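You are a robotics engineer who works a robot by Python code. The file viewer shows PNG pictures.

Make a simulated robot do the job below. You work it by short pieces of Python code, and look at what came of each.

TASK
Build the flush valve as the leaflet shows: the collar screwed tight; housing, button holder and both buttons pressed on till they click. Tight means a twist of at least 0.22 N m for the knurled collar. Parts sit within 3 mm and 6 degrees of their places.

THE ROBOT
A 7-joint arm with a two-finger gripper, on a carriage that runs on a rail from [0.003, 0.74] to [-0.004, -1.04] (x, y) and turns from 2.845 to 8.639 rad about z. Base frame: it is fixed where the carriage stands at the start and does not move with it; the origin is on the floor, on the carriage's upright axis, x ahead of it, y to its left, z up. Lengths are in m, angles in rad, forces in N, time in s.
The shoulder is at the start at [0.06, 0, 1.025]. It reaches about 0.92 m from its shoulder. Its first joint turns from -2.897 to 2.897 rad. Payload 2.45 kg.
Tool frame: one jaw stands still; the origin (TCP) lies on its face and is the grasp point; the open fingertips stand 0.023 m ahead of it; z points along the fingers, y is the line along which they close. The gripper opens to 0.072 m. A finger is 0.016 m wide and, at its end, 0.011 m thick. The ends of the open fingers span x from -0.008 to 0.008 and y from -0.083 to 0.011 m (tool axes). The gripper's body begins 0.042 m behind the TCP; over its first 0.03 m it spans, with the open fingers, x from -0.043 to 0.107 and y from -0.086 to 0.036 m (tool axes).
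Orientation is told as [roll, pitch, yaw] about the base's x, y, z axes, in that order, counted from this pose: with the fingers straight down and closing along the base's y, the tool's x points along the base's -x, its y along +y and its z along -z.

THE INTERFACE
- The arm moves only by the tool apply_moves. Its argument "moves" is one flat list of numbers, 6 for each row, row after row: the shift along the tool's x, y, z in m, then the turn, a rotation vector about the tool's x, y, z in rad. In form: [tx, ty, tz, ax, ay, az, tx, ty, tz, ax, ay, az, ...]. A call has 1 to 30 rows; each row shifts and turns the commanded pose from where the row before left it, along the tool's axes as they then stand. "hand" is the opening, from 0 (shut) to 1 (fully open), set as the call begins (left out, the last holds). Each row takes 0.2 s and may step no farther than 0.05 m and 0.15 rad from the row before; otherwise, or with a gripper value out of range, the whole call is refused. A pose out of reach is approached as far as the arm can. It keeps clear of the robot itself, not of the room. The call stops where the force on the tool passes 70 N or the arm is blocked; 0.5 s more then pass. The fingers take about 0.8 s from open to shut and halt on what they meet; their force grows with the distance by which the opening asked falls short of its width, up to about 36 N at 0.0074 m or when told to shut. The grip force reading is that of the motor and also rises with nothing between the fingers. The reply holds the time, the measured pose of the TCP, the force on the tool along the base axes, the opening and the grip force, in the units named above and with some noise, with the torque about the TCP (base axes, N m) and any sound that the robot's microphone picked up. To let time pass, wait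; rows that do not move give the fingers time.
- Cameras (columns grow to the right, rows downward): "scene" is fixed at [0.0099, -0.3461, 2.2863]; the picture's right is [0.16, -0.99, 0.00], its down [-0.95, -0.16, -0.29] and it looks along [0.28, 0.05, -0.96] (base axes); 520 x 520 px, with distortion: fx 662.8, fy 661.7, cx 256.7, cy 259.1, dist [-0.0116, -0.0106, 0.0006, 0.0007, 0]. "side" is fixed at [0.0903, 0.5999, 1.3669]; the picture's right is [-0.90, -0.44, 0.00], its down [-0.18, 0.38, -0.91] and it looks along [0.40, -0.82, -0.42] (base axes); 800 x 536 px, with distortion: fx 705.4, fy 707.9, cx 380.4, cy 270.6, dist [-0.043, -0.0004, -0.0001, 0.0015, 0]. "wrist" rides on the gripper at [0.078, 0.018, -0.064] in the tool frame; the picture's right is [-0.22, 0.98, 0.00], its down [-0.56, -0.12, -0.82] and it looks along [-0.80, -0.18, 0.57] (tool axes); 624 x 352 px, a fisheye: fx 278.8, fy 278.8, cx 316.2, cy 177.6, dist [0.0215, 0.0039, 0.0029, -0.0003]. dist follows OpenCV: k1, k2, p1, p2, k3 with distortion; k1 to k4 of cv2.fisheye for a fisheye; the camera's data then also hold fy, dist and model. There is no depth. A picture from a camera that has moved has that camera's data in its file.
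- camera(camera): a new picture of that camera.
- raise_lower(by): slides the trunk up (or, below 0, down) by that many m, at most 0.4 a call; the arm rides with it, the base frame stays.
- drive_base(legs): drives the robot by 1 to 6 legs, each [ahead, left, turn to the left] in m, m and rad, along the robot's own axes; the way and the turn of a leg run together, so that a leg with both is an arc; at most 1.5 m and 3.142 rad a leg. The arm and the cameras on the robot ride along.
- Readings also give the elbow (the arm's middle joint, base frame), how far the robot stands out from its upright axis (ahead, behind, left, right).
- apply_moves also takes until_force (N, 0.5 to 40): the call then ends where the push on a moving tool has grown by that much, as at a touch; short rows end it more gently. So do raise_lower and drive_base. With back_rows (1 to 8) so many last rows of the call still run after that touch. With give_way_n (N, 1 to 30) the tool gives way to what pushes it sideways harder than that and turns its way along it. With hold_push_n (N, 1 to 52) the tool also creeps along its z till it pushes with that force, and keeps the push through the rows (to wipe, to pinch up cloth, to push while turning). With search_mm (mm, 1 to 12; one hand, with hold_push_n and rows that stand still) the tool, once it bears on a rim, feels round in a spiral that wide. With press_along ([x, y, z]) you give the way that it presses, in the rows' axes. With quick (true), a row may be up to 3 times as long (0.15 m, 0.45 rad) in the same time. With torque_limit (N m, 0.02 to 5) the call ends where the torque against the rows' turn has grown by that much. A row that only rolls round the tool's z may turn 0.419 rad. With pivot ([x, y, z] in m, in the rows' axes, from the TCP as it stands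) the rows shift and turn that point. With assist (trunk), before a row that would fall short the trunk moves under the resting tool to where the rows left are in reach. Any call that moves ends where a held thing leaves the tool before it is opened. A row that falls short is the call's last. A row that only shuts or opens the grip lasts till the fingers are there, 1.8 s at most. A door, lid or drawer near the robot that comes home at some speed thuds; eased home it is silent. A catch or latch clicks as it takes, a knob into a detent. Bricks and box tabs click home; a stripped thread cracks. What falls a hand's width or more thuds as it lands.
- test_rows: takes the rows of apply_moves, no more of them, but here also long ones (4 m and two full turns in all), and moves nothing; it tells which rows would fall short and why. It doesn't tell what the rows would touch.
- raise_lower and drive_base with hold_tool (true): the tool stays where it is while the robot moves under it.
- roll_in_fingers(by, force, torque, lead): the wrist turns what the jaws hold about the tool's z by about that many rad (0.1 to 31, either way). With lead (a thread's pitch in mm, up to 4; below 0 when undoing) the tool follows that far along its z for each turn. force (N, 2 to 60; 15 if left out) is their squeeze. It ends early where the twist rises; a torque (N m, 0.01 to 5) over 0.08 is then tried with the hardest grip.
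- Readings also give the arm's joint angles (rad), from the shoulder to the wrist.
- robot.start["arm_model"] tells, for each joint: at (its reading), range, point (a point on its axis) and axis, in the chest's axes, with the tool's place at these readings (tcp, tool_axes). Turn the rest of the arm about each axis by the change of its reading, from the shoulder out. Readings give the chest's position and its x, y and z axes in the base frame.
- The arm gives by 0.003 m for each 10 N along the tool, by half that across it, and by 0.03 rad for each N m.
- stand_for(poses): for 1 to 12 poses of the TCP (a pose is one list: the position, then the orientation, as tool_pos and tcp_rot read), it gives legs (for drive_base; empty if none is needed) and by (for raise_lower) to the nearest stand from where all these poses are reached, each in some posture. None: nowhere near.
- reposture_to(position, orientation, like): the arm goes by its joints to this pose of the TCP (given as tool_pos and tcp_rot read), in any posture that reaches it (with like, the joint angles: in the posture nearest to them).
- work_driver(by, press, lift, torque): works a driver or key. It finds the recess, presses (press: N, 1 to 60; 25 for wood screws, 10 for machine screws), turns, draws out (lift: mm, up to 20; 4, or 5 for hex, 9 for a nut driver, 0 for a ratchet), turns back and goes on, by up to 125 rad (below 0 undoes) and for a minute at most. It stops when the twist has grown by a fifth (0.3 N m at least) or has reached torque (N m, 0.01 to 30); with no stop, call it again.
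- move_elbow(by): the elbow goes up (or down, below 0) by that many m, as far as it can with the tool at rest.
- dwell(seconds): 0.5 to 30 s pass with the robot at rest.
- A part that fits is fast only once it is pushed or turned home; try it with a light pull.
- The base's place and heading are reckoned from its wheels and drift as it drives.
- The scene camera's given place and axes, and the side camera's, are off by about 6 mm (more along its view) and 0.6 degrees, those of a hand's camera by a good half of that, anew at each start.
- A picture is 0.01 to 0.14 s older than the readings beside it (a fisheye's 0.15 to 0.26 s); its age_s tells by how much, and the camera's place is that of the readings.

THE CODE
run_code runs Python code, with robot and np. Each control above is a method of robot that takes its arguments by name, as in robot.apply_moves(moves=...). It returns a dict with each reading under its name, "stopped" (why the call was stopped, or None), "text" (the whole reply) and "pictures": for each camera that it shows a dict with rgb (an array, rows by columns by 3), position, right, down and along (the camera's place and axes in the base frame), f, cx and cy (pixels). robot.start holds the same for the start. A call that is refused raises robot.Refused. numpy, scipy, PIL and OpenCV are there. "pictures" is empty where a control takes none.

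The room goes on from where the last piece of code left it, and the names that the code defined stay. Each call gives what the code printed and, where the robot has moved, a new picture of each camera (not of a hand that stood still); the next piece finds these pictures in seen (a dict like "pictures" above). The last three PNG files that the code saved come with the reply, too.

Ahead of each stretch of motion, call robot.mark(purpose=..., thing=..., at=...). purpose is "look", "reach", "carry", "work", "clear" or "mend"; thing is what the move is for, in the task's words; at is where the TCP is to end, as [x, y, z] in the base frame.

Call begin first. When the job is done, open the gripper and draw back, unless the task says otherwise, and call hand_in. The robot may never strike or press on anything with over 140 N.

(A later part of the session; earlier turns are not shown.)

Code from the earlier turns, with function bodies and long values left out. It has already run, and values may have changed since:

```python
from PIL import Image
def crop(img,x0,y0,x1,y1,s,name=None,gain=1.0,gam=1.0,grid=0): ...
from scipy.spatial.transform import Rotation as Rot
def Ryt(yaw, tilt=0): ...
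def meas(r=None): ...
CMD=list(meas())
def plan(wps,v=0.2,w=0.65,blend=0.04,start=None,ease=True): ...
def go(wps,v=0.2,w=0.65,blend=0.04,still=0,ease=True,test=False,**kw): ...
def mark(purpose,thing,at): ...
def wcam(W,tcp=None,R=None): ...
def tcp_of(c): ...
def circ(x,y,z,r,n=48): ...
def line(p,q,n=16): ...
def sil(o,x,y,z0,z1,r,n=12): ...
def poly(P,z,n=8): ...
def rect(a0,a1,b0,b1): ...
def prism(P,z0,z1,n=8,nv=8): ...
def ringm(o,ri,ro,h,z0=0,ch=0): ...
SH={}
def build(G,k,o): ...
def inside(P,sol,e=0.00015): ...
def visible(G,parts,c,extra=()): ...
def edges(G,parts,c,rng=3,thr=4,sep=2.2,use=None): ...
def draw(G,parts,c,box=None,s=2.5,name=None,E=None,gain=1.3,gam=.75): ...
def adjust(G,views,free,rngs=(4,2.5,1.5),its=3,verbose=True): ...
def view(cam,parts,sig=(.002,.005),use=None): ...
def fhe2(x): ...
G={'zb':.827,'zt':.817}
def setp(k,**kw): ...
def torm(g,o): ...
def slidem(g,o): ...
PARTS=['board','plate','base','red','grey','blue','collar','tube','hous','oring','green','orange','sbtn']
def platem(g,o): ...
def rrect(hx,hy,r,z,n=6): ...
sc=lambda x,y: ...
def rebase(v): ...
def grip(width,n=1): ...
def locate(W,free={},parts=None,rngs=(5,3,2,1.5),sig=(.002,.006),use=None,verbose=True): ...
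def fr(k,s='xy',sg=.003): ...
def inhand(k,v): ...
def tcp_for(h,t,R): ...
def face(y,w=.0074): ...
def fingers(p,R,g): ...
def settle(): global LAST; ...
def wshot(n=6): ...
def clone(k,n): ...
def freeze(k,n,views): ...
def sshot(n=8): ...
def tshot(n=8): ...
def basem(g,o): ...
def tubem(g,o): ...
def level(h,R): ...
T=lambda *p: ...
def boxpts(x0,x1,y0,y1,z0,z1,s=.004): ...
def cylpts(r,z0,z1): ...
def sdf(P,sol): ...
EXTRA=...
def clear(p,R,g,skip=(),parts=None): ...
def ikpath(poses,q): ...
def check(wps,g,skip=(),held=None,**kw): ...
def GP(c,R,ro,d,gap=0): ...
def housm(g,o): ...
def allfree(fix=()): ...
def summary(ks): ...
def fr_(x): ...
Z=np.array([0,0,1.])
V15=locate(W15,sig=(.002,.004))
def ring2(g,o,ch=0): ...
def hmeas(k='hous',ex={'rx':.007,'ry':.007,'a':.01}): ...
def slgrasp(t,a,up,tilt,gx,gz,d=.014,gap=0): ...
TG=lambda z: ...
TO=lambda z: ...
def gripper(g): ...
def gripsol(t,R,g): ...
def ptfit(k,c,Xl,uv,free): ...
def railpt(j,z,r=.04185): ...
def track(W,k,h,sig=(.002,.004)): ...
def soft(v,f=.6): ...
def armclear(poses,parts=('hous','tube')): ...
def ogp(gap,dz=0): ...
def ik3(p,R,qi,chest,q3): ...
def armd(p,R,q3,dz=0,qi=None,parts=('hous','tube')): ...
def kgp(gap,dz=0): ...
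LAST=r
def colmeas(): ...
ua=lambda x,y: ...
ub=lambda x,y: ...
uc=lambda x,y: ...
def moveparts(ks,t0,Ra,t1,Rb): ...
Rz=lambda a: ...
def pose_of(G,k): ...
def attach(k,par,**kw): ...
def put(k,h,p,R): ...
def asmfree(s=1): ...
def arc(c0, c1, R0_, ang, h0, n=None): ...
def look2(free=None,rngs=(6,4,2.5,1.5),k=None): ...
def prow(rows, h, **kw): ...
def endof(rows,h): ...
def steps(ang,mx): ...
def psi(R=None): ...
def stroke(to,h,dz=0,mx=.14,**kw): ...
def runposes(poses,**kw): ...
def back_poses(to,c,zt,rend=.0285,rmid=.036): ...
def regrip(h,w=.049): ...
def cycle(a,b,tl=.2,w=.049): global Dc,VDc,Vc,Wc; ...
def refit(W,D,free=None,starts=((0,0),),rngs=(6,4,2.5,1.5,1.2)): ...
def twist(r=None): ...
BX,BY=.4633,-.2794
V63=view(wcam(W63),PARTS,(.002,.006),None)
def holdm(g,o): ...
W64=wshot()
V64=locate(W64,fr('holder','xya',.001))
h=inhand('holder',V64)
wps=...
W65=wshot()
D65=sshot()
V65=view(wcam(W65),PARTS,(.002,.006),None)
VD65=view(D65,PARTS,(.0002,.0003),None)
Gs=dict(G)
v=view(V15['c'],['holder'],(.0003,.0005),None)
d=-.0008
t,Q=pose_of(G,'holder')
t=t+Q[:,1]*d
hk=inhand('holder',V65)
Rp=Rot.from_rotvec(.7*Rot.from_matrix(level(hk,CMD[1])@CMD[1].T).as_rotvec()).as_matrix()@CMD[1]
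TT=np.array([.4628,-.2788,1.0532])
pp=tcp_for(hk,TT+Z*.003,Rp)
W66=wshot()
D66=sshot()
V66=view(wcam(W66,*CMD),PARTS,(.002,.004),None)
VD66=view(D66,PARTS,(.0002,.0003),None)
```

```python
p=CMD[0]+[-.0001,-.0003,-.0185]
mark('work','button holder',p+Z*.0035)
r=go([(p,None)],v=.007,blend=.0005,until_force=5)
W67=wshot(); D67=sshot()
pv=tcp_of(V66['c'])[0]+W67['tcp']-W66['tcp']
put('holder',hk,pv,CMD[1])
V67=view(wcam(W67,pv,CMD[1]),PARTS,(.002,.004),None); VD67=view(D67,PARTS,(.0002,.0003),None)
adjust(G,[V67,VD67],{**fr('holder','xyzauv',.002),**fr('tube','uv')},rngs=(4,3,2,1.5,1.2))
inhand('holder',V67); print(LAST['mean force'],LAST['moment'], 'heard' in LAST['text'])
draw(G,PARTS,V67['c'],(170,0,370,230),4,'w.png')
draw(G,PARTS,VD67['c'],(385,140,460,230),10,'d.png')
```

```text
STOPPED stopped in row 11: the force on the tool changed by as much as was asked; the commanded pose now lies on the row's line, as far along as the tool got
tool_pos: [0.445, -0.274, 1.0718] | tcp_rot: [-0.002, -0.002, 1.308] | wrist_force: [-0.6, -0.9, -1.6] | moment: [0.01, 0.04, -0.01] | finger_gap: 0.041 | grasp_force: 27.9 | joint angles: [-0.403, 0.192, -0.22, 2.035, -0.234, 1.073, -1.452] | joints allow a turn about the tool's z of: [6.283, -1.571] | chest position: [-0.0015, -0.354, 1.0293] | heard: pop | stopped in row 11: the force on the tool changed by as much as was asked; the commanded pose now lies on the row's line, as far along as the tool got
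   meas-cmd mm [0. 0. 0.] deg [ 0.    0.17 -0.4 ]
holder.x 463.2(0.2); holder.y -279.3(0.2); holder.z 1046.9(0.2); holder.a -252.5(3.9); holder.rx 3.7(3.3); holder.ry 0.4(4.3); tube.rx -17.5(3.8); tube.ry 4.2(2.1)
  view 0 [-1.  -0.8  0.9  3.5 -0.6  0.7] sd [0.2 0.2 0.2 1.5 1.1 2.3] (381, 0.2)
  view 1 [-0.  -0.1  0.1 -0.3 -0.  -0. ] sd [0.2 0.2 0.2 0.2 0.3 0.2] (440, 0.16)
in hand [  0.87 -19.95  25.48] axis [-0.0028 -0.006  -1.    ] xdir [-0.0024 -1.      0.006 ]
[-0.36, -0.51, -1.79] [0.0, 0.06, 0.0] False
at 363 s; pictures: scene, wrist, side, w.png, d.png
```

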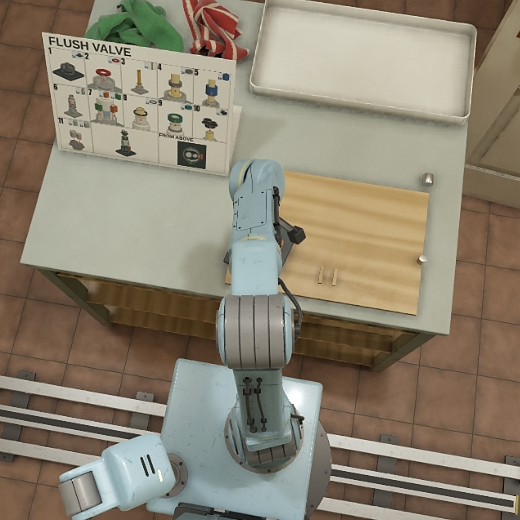

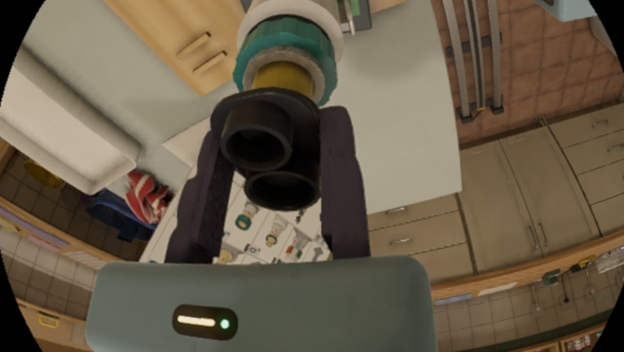

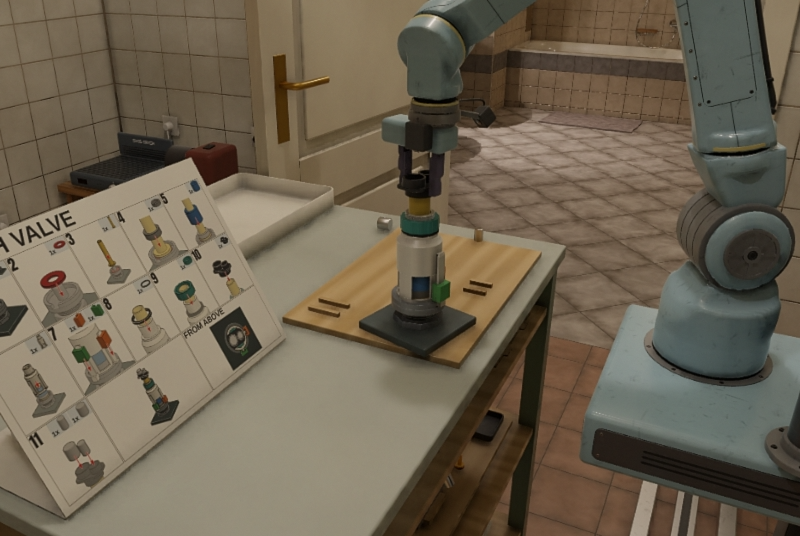

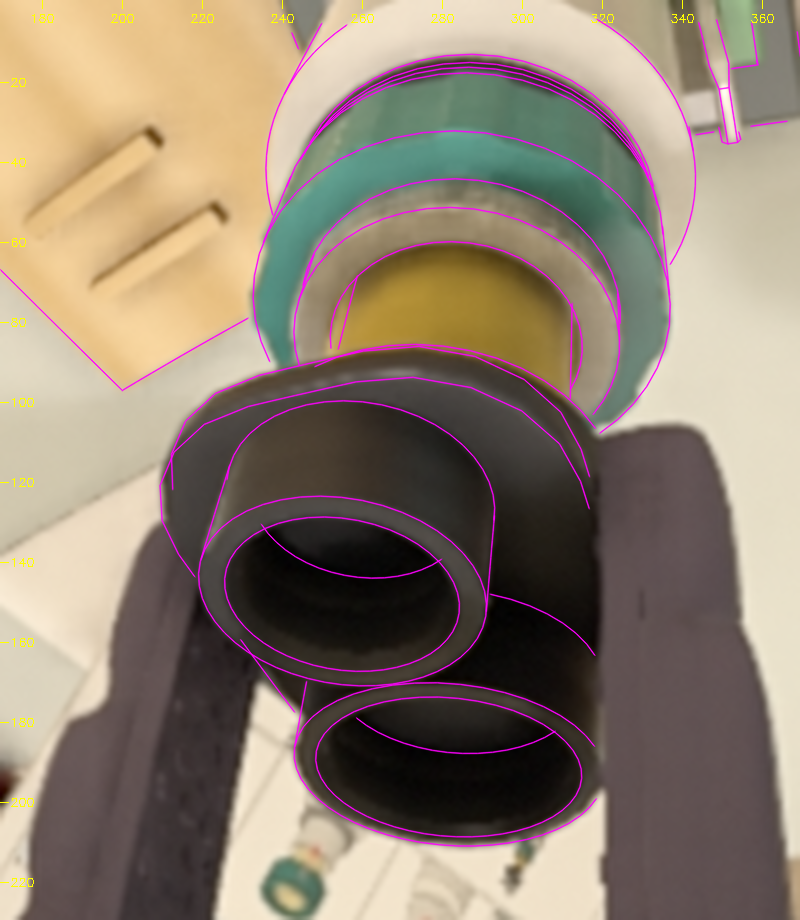

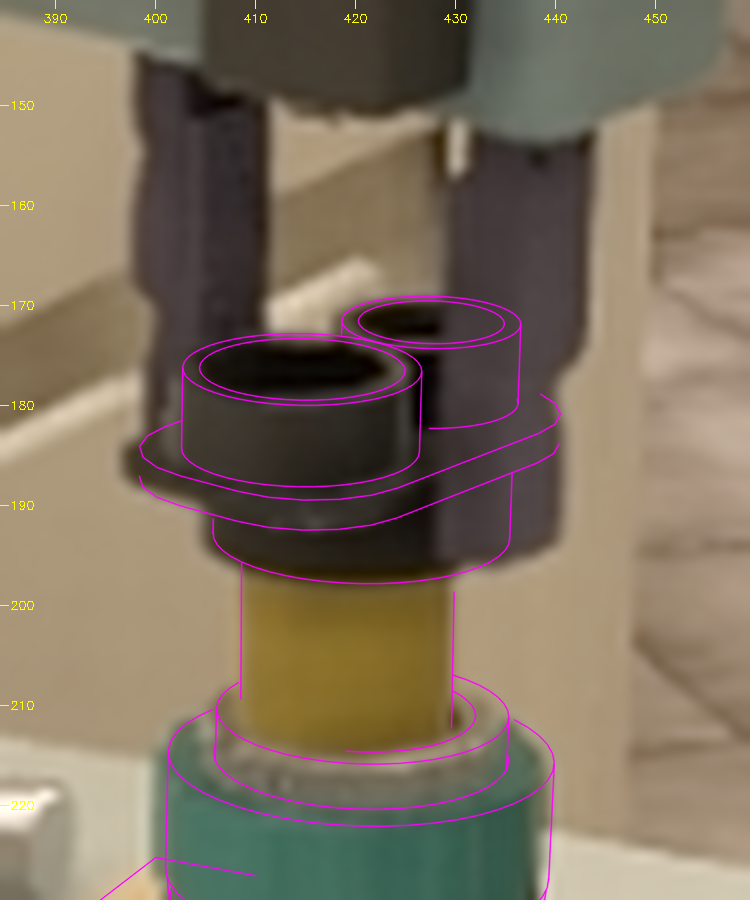

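```python
setp('hous',rx=-.003,ry=.002); setp('tube',rx=-.004,ry=.012); setp('holder',x=.4645,y=-.2785)
V67=view(wcam(W67,pv,CMD[1]),PARTS,(.002,.004),None); VD67=view(D67,PARTS,(.0002,.0003),None)
adjust(G,[V67,VD67],{**fr('holder','xyzauv',.002),**fr('tube','uv'),**fr('hous','zauv',.001)},rngs=(3,2,1.5,1.2))
inhand('holder',V67)
t,Q=pose_of(G,'tube'); print('tube top',t+Q[:,2]*.166); t,Q=pose_of(G,'hous'); print('neck top',t+Q[:,2]*.137)
draw(G,PARTS,V67['c'],(170,0,370,230),4,'w.png')
draw(G,PARTS,VD67['c'],(380,160,460,320),7,'d.png')
```

```text
holder.x 463.7(0.4); holder.y -279.2(0.5); holder.z 1047.9(0.4); holder.a -269.2(6.6); holder.rx 5.0(5.9); holder.ry 9.2(8.2); tube.rx -13.8(4.8); tube.ry 7.0(2.4); hous.z 882.8(0.3); hous.a -249.2(8.1); hous.rx -3.0(3.1); hous.ry -1.6(2.3)
  view 0 [ 0.3 -0.1  0.6  2.2  1.7  1.8] sd [0.5 0.7 0.4 2.5 1.5 2.2] (268, 0.33)
  view 1 [-0.  -0.1  0.1 -0.3 -0.  -0. ] sd [0.2 0.2 0.2 0.2 0.3 0.2] (443, 0.1)
in hand [  1.52 -19.58  23.87] axis [-0.0018 -0.0129 -0.9999] xdir [ 0.0152 -0.9998  0.0129]
tube top [ 0.4645 -0.2771  1.0532]
neck top [ 0.4635 -0.2787  1.0198]
at 363 s; pictures: w.png, d.png
```

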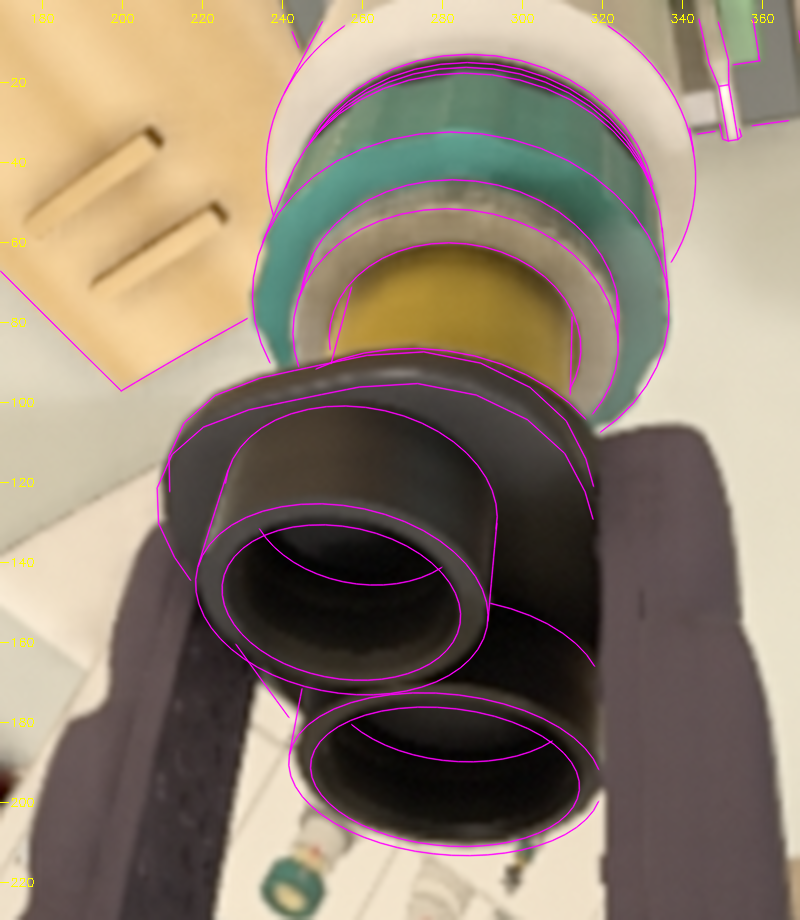

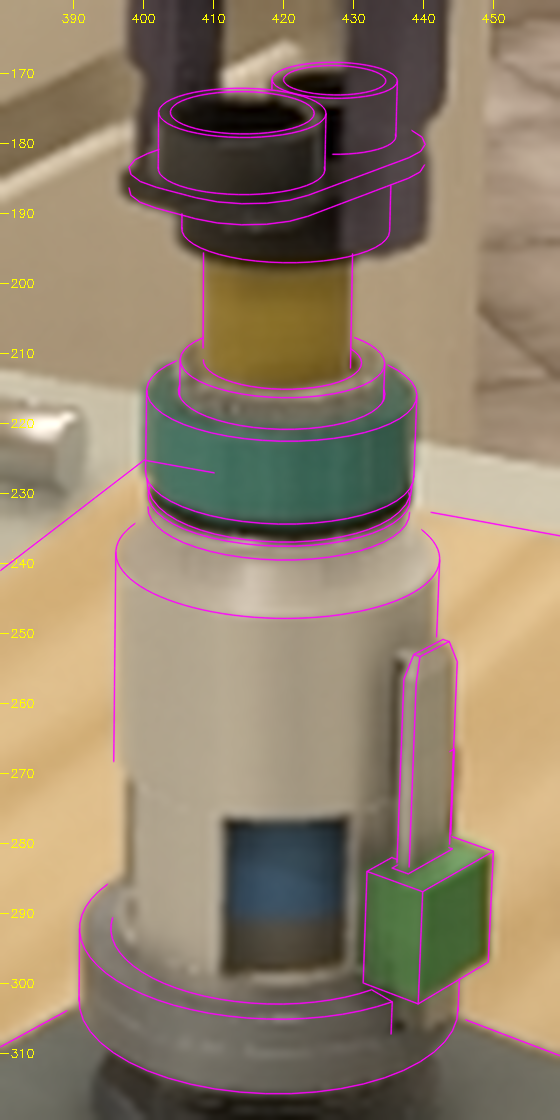

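```python
put('holder',hk,*tcp_of(V67['c'])); print(pose_of(G,'holder')[0])
pA=CMD[0]+[-.0012,-.0012,-.0005]
mark('work','button holder',pA-Z*.005)
r=go([(pA,None),(pA-Z*.009,None)],v=.005,blend=.0003,until_force=9)
def lookheld(k,h,Vp,Wp,free,draw_=True):
    W=wshot(); D=sshot(); pv=tcp_of(Vp['c'])[0]+W['tcp']-Wp['tcp']; Rv=tcp_of(Vp['c'])[1]@(Wp['R'].T@W['R'])
    put(k,h,pv,Rv); oth=[p for p in PARTS if p!=k]
    V=view(wcam(W,pv,Rv),PARTS,(.002,.004),oth); VDn=view(D,PARTS,(.0002,.0003),oth)
    adjust(G,[V,VDn],free,rngs=(5,3,2,1.5),verbose=False); put(k,h,*tcp_of(V['c']))
    V=view(V['c'],PARTS,(.001,.003),None); VDn=view(D,PARTS,(.0002,.0003),None)
    adjust(G,[V,VDn],{**free,**fr(k,'xyzauv',.001)},rngs=(2.5,1.5,1.2))
    print(LAST['mean force'],LAST['moment'],'HEARD' if 'heard' in LAST['text'] else '')
    return W,D,V,VDn
FT={**fr('tube','uv'),**fr('hous','zauv',.001)}
W68,D68,V68,VD68=lookheld('holder',hk,V67,W67,FT); inhand('holder',V68)
t,Q=pose_of(G,'tube'); print('tube top',t+Q[:,2]*.166); t,Q=pose_of(G,'hous'); print('neck top',t+Q[:,2]*.137)
draw(G,PARTS,V68['c'],(170,0,370,230),4,'w.png')
draw(G,PARTS,VD68['c'],(385,150,460,240),10,'d.png')
```

```text
[ 0.4641 -0.2787  1.0463]
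STOPPED stopped in row 10: the force on the tool changed by as much as was asked; the commanded pose now lies on the row's line, as far along as the tool got
tool_pos: [0.4442, -0.2733, 1.0703] | tcp_rot: [-0.005, -0.002, 1.31] | wrist_force: [0.5, 0.8, 0.0] | moment: [-0.01, -0.02, 0.01] | finger_gap: 0.041 | grasp_force: 28.4 | joint angles: [-0.401, 0.19, -0.218, 2.044, -0.232, 1.059, -1.447] | joints allow a turn about the tool's z of: [6.283, -1.571] | chest position: [-0.0016, -0.354, 1.0293] | stopped in row 10: the force on the tool changed by as much as was asked; the commanded pose now lies on the row's line, as far along as the tool got
   meas-cmd mm [0. 0. 0.] deg [-0.04  0.01 -0.29]
tube.rx -8.6(9.5); tube.ry -0.5(4.8); hous.z 882.8(0.2); hous.a -258.2(7.9); hous.rx -2.5(2.4); hous.ry -6.6(2.0); holder.x 462.9(0.3); holder.y -279.4(0.4); holder.z 1045.1(0.3); holder.a -254.9(3.8); holder.rx 3.3(3.5); holder.ry 1.5(4.4)
  view 0 [-0.1 -0.1 -0.3  0.8 -0.3 -0.8] sd [0.4 0.5 0.3 1.9 1.2 2. ] (385, 0.19)
  view 1 [-0.  -0.1  0.1 -0.3 -0.   0. ] sd [0.2 0.2 0.2 0.2 0.3 0.2] (442, 0.09)
[0.33, 0.24, 0.52] [0.02, -0.05, -0.01] 
in hand [  0.81 -19.95  25.53] axis [-0.0027 -0.0068 -1.    ] xdir [-0.0029 -1.      0.0068]
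tube top [ 0.4632 -0.278   1.0532]
neck top [ 0.4628 -0.2788  1.0198]
at 366 s; pictures: scene, wrist, side, w.png, d.png
```

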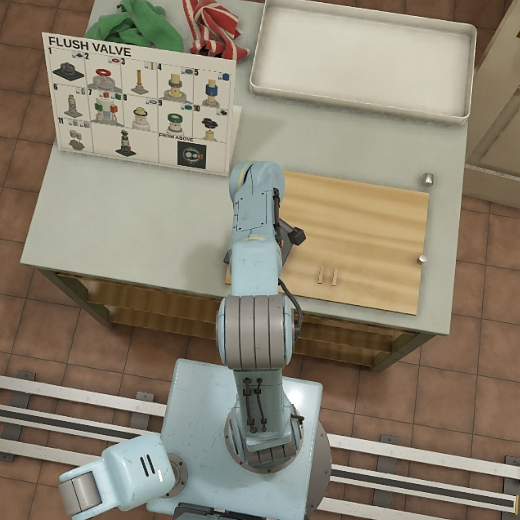

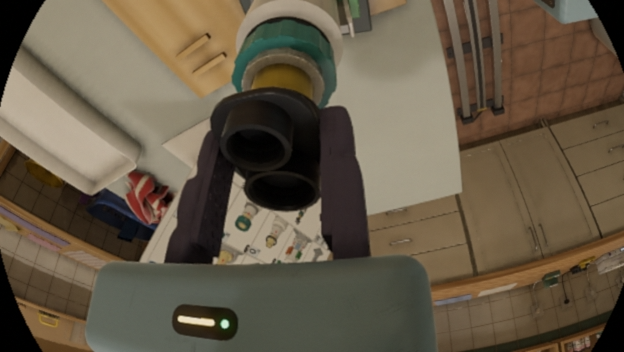

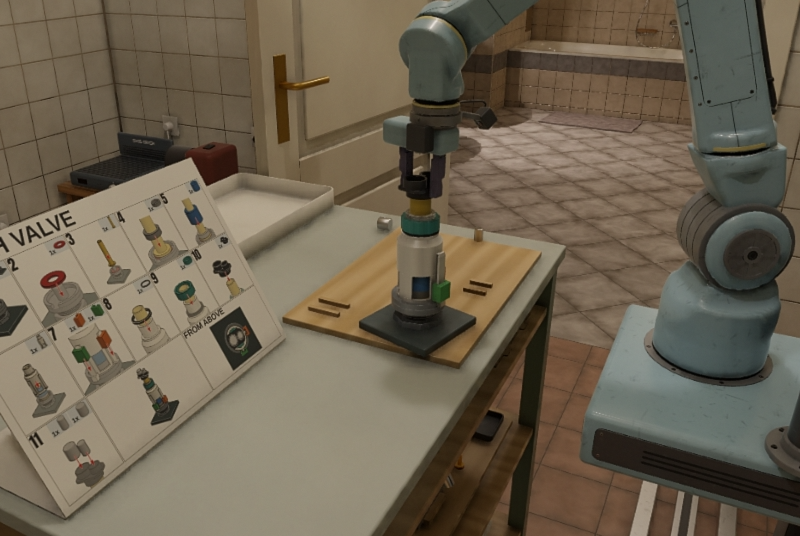

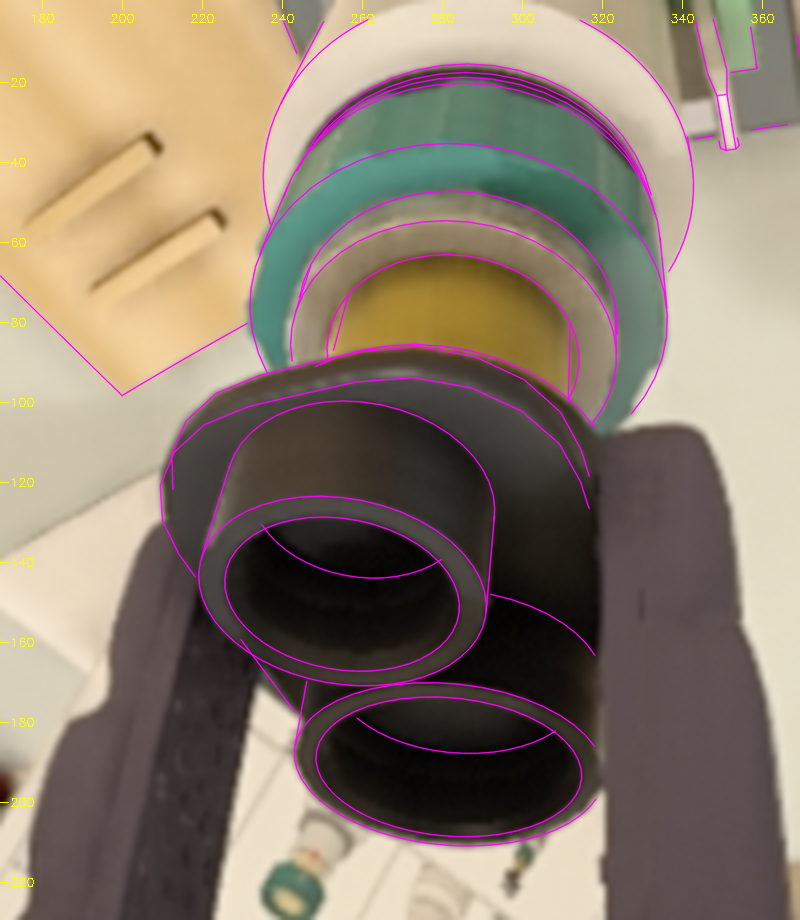

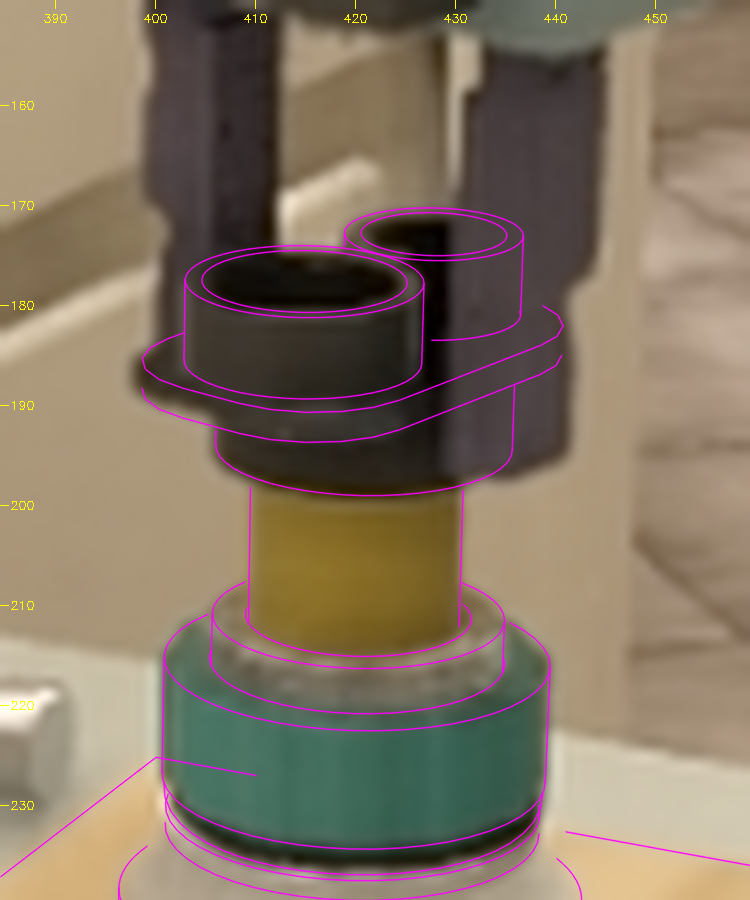

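```python
def bline(D):
    im=D['rgbf'][280:298,414:426].astype(float); b=(im[...,2]-im[...,0]).mean(1); m=(b[3:7].mean()+b[-4:-1].mean())/2
    i=np.where((b[:-1]>m)&(b[1:]<=m))[0][-1]; return 280+i+(b[i]-m)/(b[i]-b[i+1])
print([(n,round(bline(globals()[n]),2)) for n in ('D44','D53','D61','D62','D63','D65','D66','D67','D68')])
print(r['text'])
print([k for k in r])
```

```text
[('D44', np.float64(291.7)), ('D53', np.float64(291.45)), ('D61', np.float64(291.17)), ('D62', np.float64(291.23)), ('D63', np.float64(291.2)), ('D65', np.float64(291.25)), ('D66', np.float64(291.27)), ('D67', np.float64(290.9)), ('D68', np.float64(291.19))]
time_s: 365.6
tool_pos: [0.4442, -0.2733, 1.0703]
tcp_rot: [-0.005, -0.002, 1.31]
wrist_force: [0.5, 0.8, 0.0]
moment: [-0.01, -0.02, 0.01]
finger_gap: 0.041
grasp_force: 28.4
joint angles: [-0.401, 0.19, -0.218, 2.044, -0.232, 1.059, -1.447]
elbow: [0.166, -0.3173, 1.4184]
joints allow a turn about the tool's z of: [6.283, -1.571]
trunk travel left (down, up): [-0.512, 0.078]
robot x, y, heading: [0.0003, -0.3564, -0.01]
stands out: [0.526, 0.228, 1.304, 0.897]
chest position: [-0.0016, -0.354, 1.0293]
chest axes: [[1.0, -0.0062, 0.0], [0.0062, 1.0, 0.0], [0.0, 0.0, 1.0]]
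stopped in row 10: the force on the tool changed by as much as was asked; the commanded pose now lies on the row's line, as far along as the tool got
['stopped', 'text', 'time_s', 'tool_pos', 'tcp_rot', 'wrist_force', 'moment', 'finger_gap', 'grasp_force', 'joint angles', 'elbow', "joints allow a turn about the tool's z of", 'trunk travel left (down, up)', 'robot x, y, heading', 'stands out', 'chest position', 'chest axes', 'stopped in row 10', 'pictures']
at 366 s; pictures: none, as the robot has not moved
```

```python
mark('work','button holder',CMD[0]-Z*.002)
pk0=CMD[0].copy()
r=go([(CMD[0]+[-.0002,-.0002,-.0085],None)],v=.007,blend=.0003,until_force=17)
```

```text
tool_pos: [0.4435, -0.2743, 1.0654] | tcp_rot: [-0.009, 0.0, 1.309] | wrist_force: [-0.7, -0.2, 8.2] | moment: [-0.04, -0.1, -0.04] | finger_gap: 0.041 | grasp_force: 27.5 | joint angles: [-0.401, 0.197, -0.218, 2.051, -0.227, 1.04, -1.44] | joints allow a turn about the tool's z of: [6.283, -1.571] | chest position: [-0.002, -0.3541, 1.0294] | heard: snap
   meas-cmd mm [-0.5 -0.8  3.6] deg [-0.21 -0.19 -0.35]
at 368 s; pictures: scene, wrist, side
```

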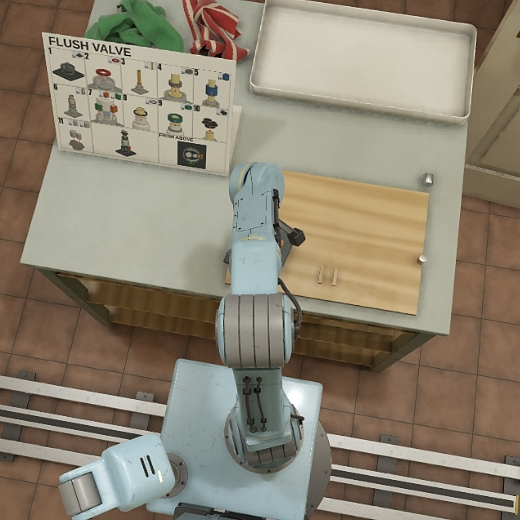

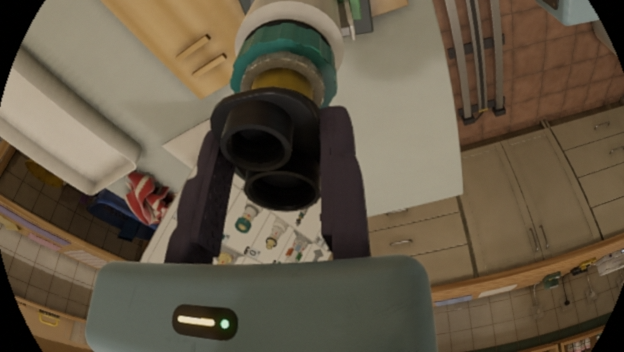

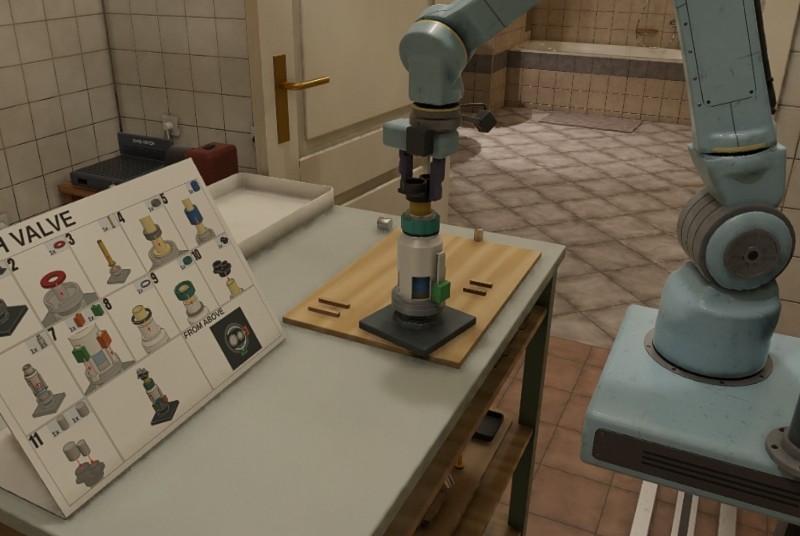

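```python
mark('clear','button holder',CMD[0]+Z*.003)
r=go([(CMD[0]+[.0003,.0003,.003],None)],v=.012,blend=.0003)
W69,D69,V69,VD69=lookheld('holder',hk,V68,W68,{**FT,**fr('base','xya',.001)}); inhand('holder',V69)
t,Q=pose_of(G,'tube'); print('tube top',t+Q[:,2]*.166); t,Q=pose_of(G,'hous'); print('neck top',t+Q[:,2]*.137); print(bline(D69))
draw(G,PARTS,V69['c'],(170,0,370,230),4,'w.png')
draw(G,PARTS,VD69['c'],(380,160,460,320),7,'d.png')
```

```text
tool_pos: [0.4434, -0.2744, 1.0655] | tcp_rot: [-0.003, -0.002, 1.309] | wrist_force: [-1.2, 0.7, -0.2] | moment: [0.01, -0.05, -0.02] | finger_gap: 0.041 | grasp_force: 28.1 | joint angles: [-0.4, 0.197, -0.218, 2.051, -0.227, 1.045, -1.443] | joints allow a turn about the tool's z of: [6.283, -1.571] | chest position: [-0.0016, -0.354, 1.0293]
   meas-cmd mm [-0.9 -1.2  0.7] deg [-0.01  0.12 -0.35]
tube.rx -7.4(5.9); tube.ry 1.8(3.2); hous.z 882.7(0.2); hous.a -261.7(7.6); hous.rx -0.7(2.4); hous.ry -5.3(2.1); base.x 463.4(0.2); base.y -279.2(0.3); base.a -257.0(5.7); holder.x 463.3(0.3); holder.y -279.9(0.4); holder.z 1040.8(0.3); holder.a -257.8(3.7); holder.rx 8.4(3.5); holder.ry 1.6(4.4)
  view 0 [-0.1 -0.1 -0.3  0.5 -0.7 -0.3] sd [0.4 0.5 0.3 1.8 1.2 1.9] (393, 0.18)
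  view 1 [ 0.  -0.   0.1 -0.2 -0.   0. ] sd [0.2 0.2 0.2 0.2 0.3 0.2] (435, 0.08)
[0.07, -0.05, -0.16] [-0.03, -0.06, 0.02] 
in hand [  0.81 -19.93  25.5 ] axis [-0.0015 -0.0071 -1.    ] xdir [-0.003  -1.      0.0071]
tube top [ 0.4636 -0.2782  1.0532]
neck top [ 0.463  -0.279   1.0197]
291.07901324289406
at 370 s; pictures: scene, wrist, side, w.png, d.png
```

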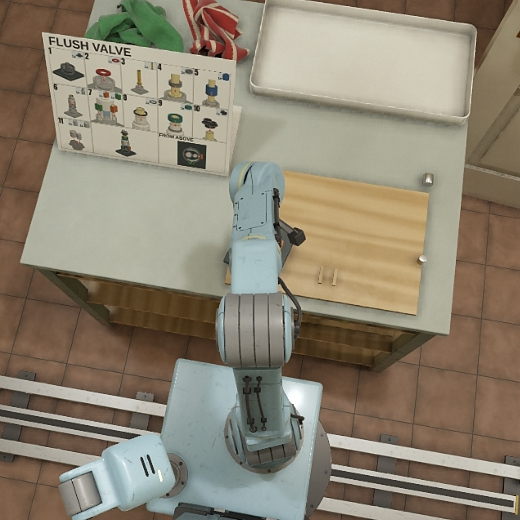

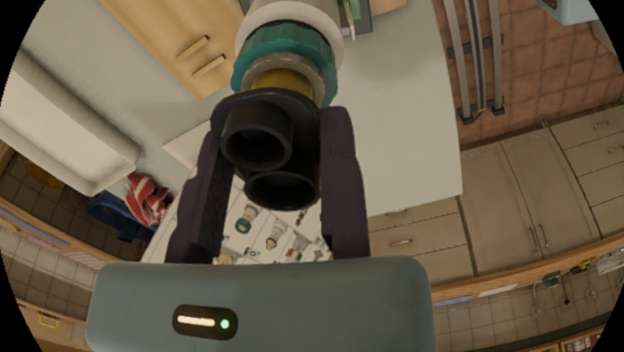

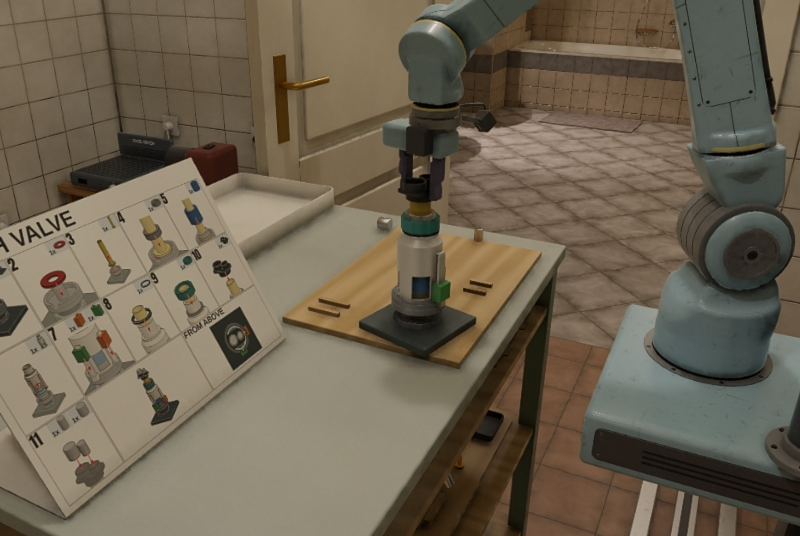

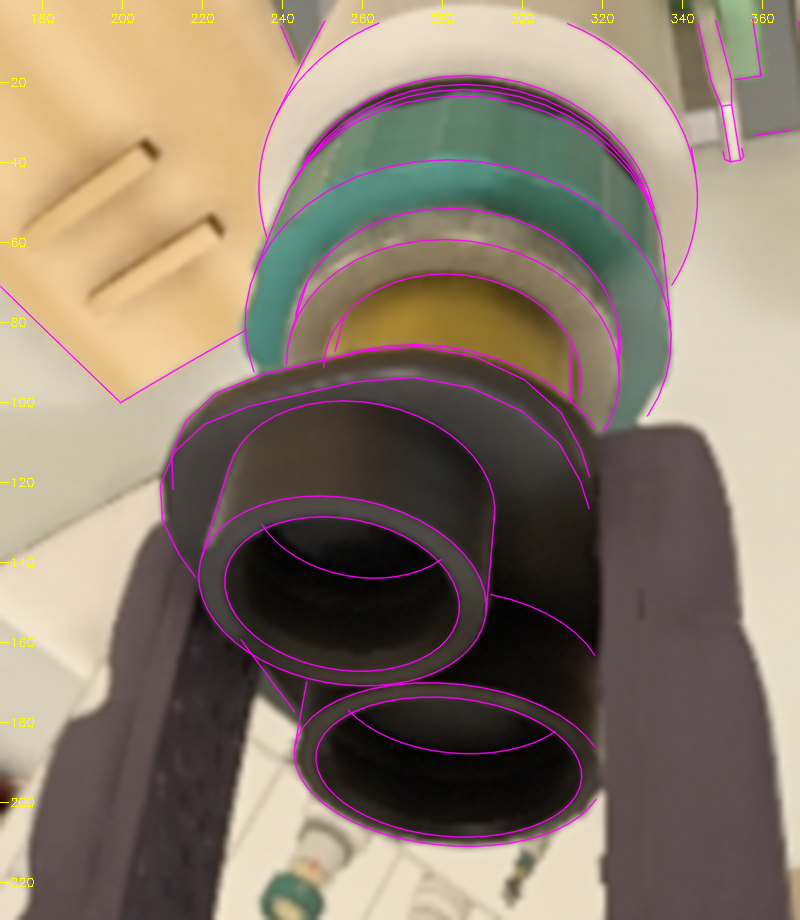

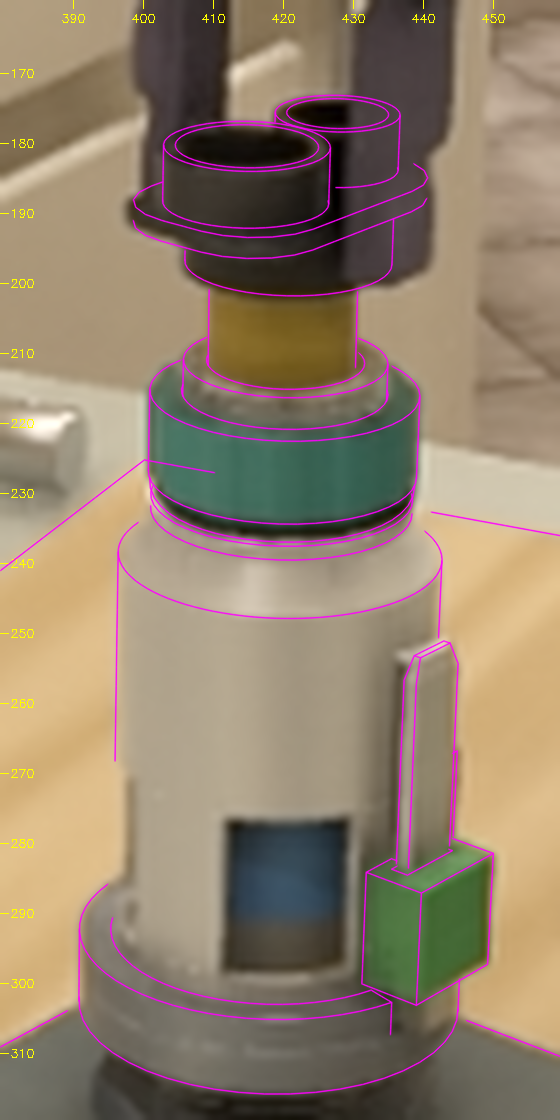

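```python
im=np.hstack([crop(W64['rgbf'],422,120,502,195,8,gain=1.5,gam=.8),crop(W64['rgbf'],70,140,140,215,8,gain=1.5,gam=.8)]); Image.fromarray(im).save('w.png')
Dl=sshot(24)
im=np.hstack([crop(Dl['rgbf'],45,395,115,495,9,gain=1.4,gam=1),crop(Dl['rgbf'],125,355,195,455,9,gain=1.4,gam=1)]); Image.fromarray(im).save('d.png')
im=np.hstack([crop(Dl['rgbf'],370,208,400,238,20,gain=1.3,gam=1),crop(Dl['rgbf'],463,220,493,250,20,gain=1.3,gam=1)]); Image.fromarray(im).save('d2.png')
```

```text
at 370 s; pictures: w.png, d.png, d2.png
```

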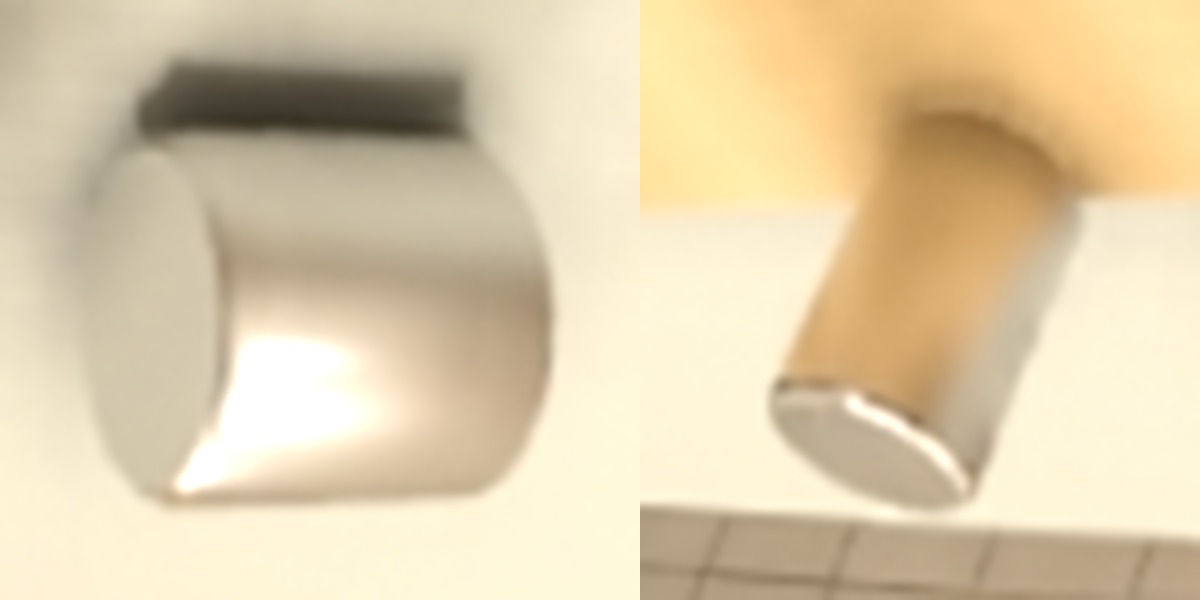

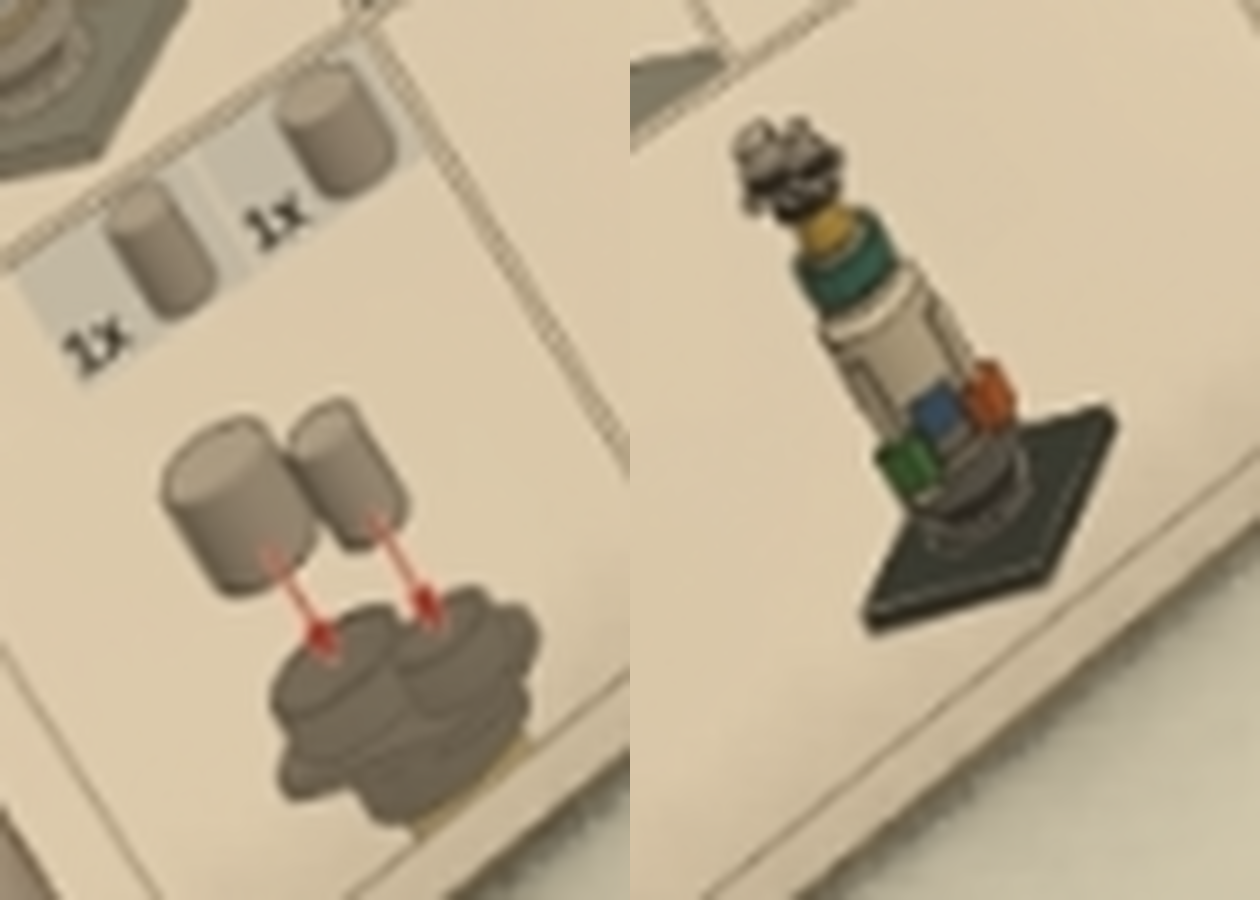

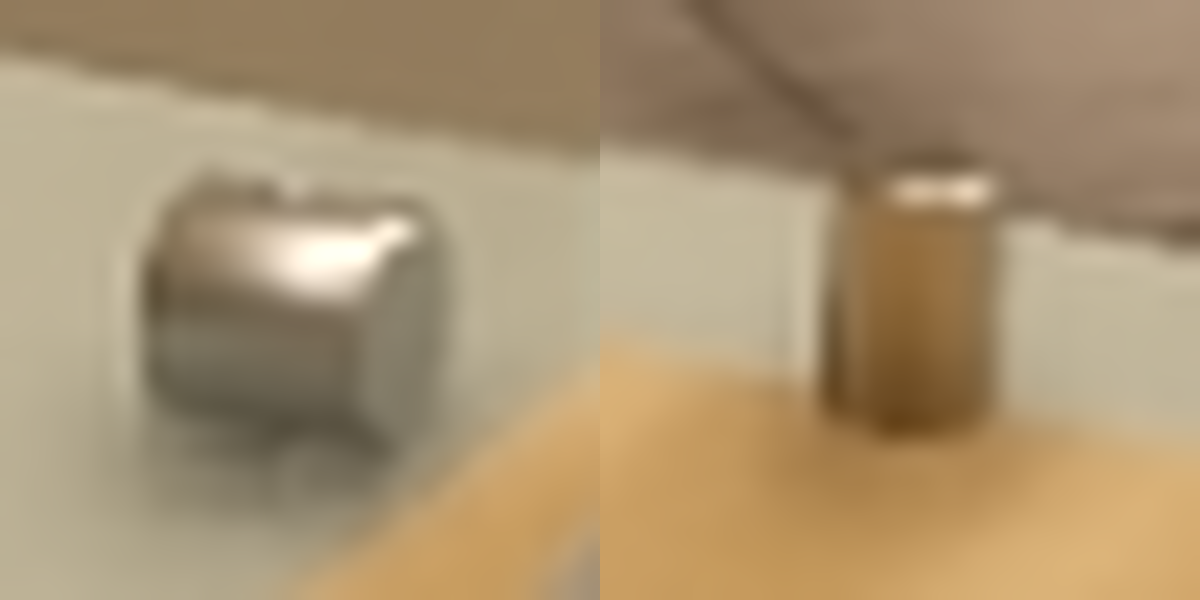

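```python
def btnm(g,o):
    r,h,b=g('ro'),g('h'),.0008
    return [circ(0,0,h,r-b),circ(0,0,h-b,r),circ(0,0,b*.5,r-b*.3)]+sil(o,0,0,b,h-b,r),[('c',0,r,0,h-b),('c',0,r-b,h-2*b,h)]
SH['lbtn']=btnm; SH['sbtn']=btnm
ph_=np.radians(6); cc=np.array([.699,-.643])
setp('lbtn',x=cc[0]+.013*np.cos(ph_),y=cc[1]+.013*np.sin(ph_),z=.8206+.0128,a=0,rx=np.pi/2,ry=-(np.pi/2-ph_),ro=.0128,h=.026)
if 'lbtn' not in PARTS: PARTS.append('lbtn')
print(EXTRA)
vs=[view(V['c'],['lbtn','sbtn'],(.0002,.0005),None) for V in (V63,V64,VD69)]
adjust(G,vs,{**fr('lbtn','xy'),'lbtn.z':.0005,'lbtn.ry':.1,'lbtn.ro':.001,'lbtn.h':.001,**fr('sbtn','xy',.001),'sbtn.ro':.001,'sbtn.h':.001},rngs=(5,3,2,1.5))
draw(G,['lbtn'],vs[0]['c'],(395,65,470,135),9,'w.png'); draw(G,['lbtn'],vs[1]['c'],(422,120,502,195),9,'d.png'); draw(G,['sbtn'],vs[1]['c'],(70,140,140,215),9,'d2.png')
```

```text
{'table': (array([0., 0., 0.]), array([[1., 0., 0.],
       [0., 1., 0.],
       [0., 0., 1.]]), [('b', 0.335, 1.1, -0.73, 0.3, 0.7, np.float64(0.8202131880989704))]), 'sticks': (array([0., 0., 0.]), array([[1., 0., 0.],
       [0., 1., 0.],
       [0., 0., 1.]]), [('b', 0.4, 0.445, -0.462, -0.422, 0.83, 0.841)]), 'tray': (array([0., 0., 0.]), array([[1., 0., 0.],
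       [0., 1., 0.],
       [0., 0., 1.]]), [('b', 0.83, 1.1, -0.73, -0.17, 0.82, 0.875)]), 'leaf': (array([0., 0., 0.]), array([[1., 0., 0.],
       [0., 1., 0.],
       [0., 0., 1.]]), [('b', 0.62, 0.8, -0.19, 0.3, 0.82, 0.9), ('b', 0.66, 0.8, -0.19, 0.3, 0.82, 1.06)])}
lbtn.x 712.3(0.4); lbtn.y -644.7(0.5); lbtn.z 833.1(0.4); lbtn.ry -1531.5(13.4); lbtn.ro 12.6(0.1); lbtn.h 25.6(0.2); sbtn.x 495.0(0.3); sbtn.y -647.1(0.3); sbtn.ro 8.6(0.1); sbtn.h 25.8(0.2)
  view 0 [-0.1 -0.1 -0.1 -0.1  0.1 -0.1] sd [0.2 0.2 0.2 0.5 0.5 0.5] (93, 0.13)
  view 1 [ 0.2  0.2  0.1  0.  -0.2  0.2] sd [0.2 0.2 0.1 0.5 0.5 0.5] (99, 0.13)
  view 2 [-0.  -0.  -0.  -0.   0.1 -0.2] sd [0.2 0.2 0.2 0.4 0.5 0.3] (60, 0.16)
at 370 s; pictures: w.png, d.png, d2.png
```

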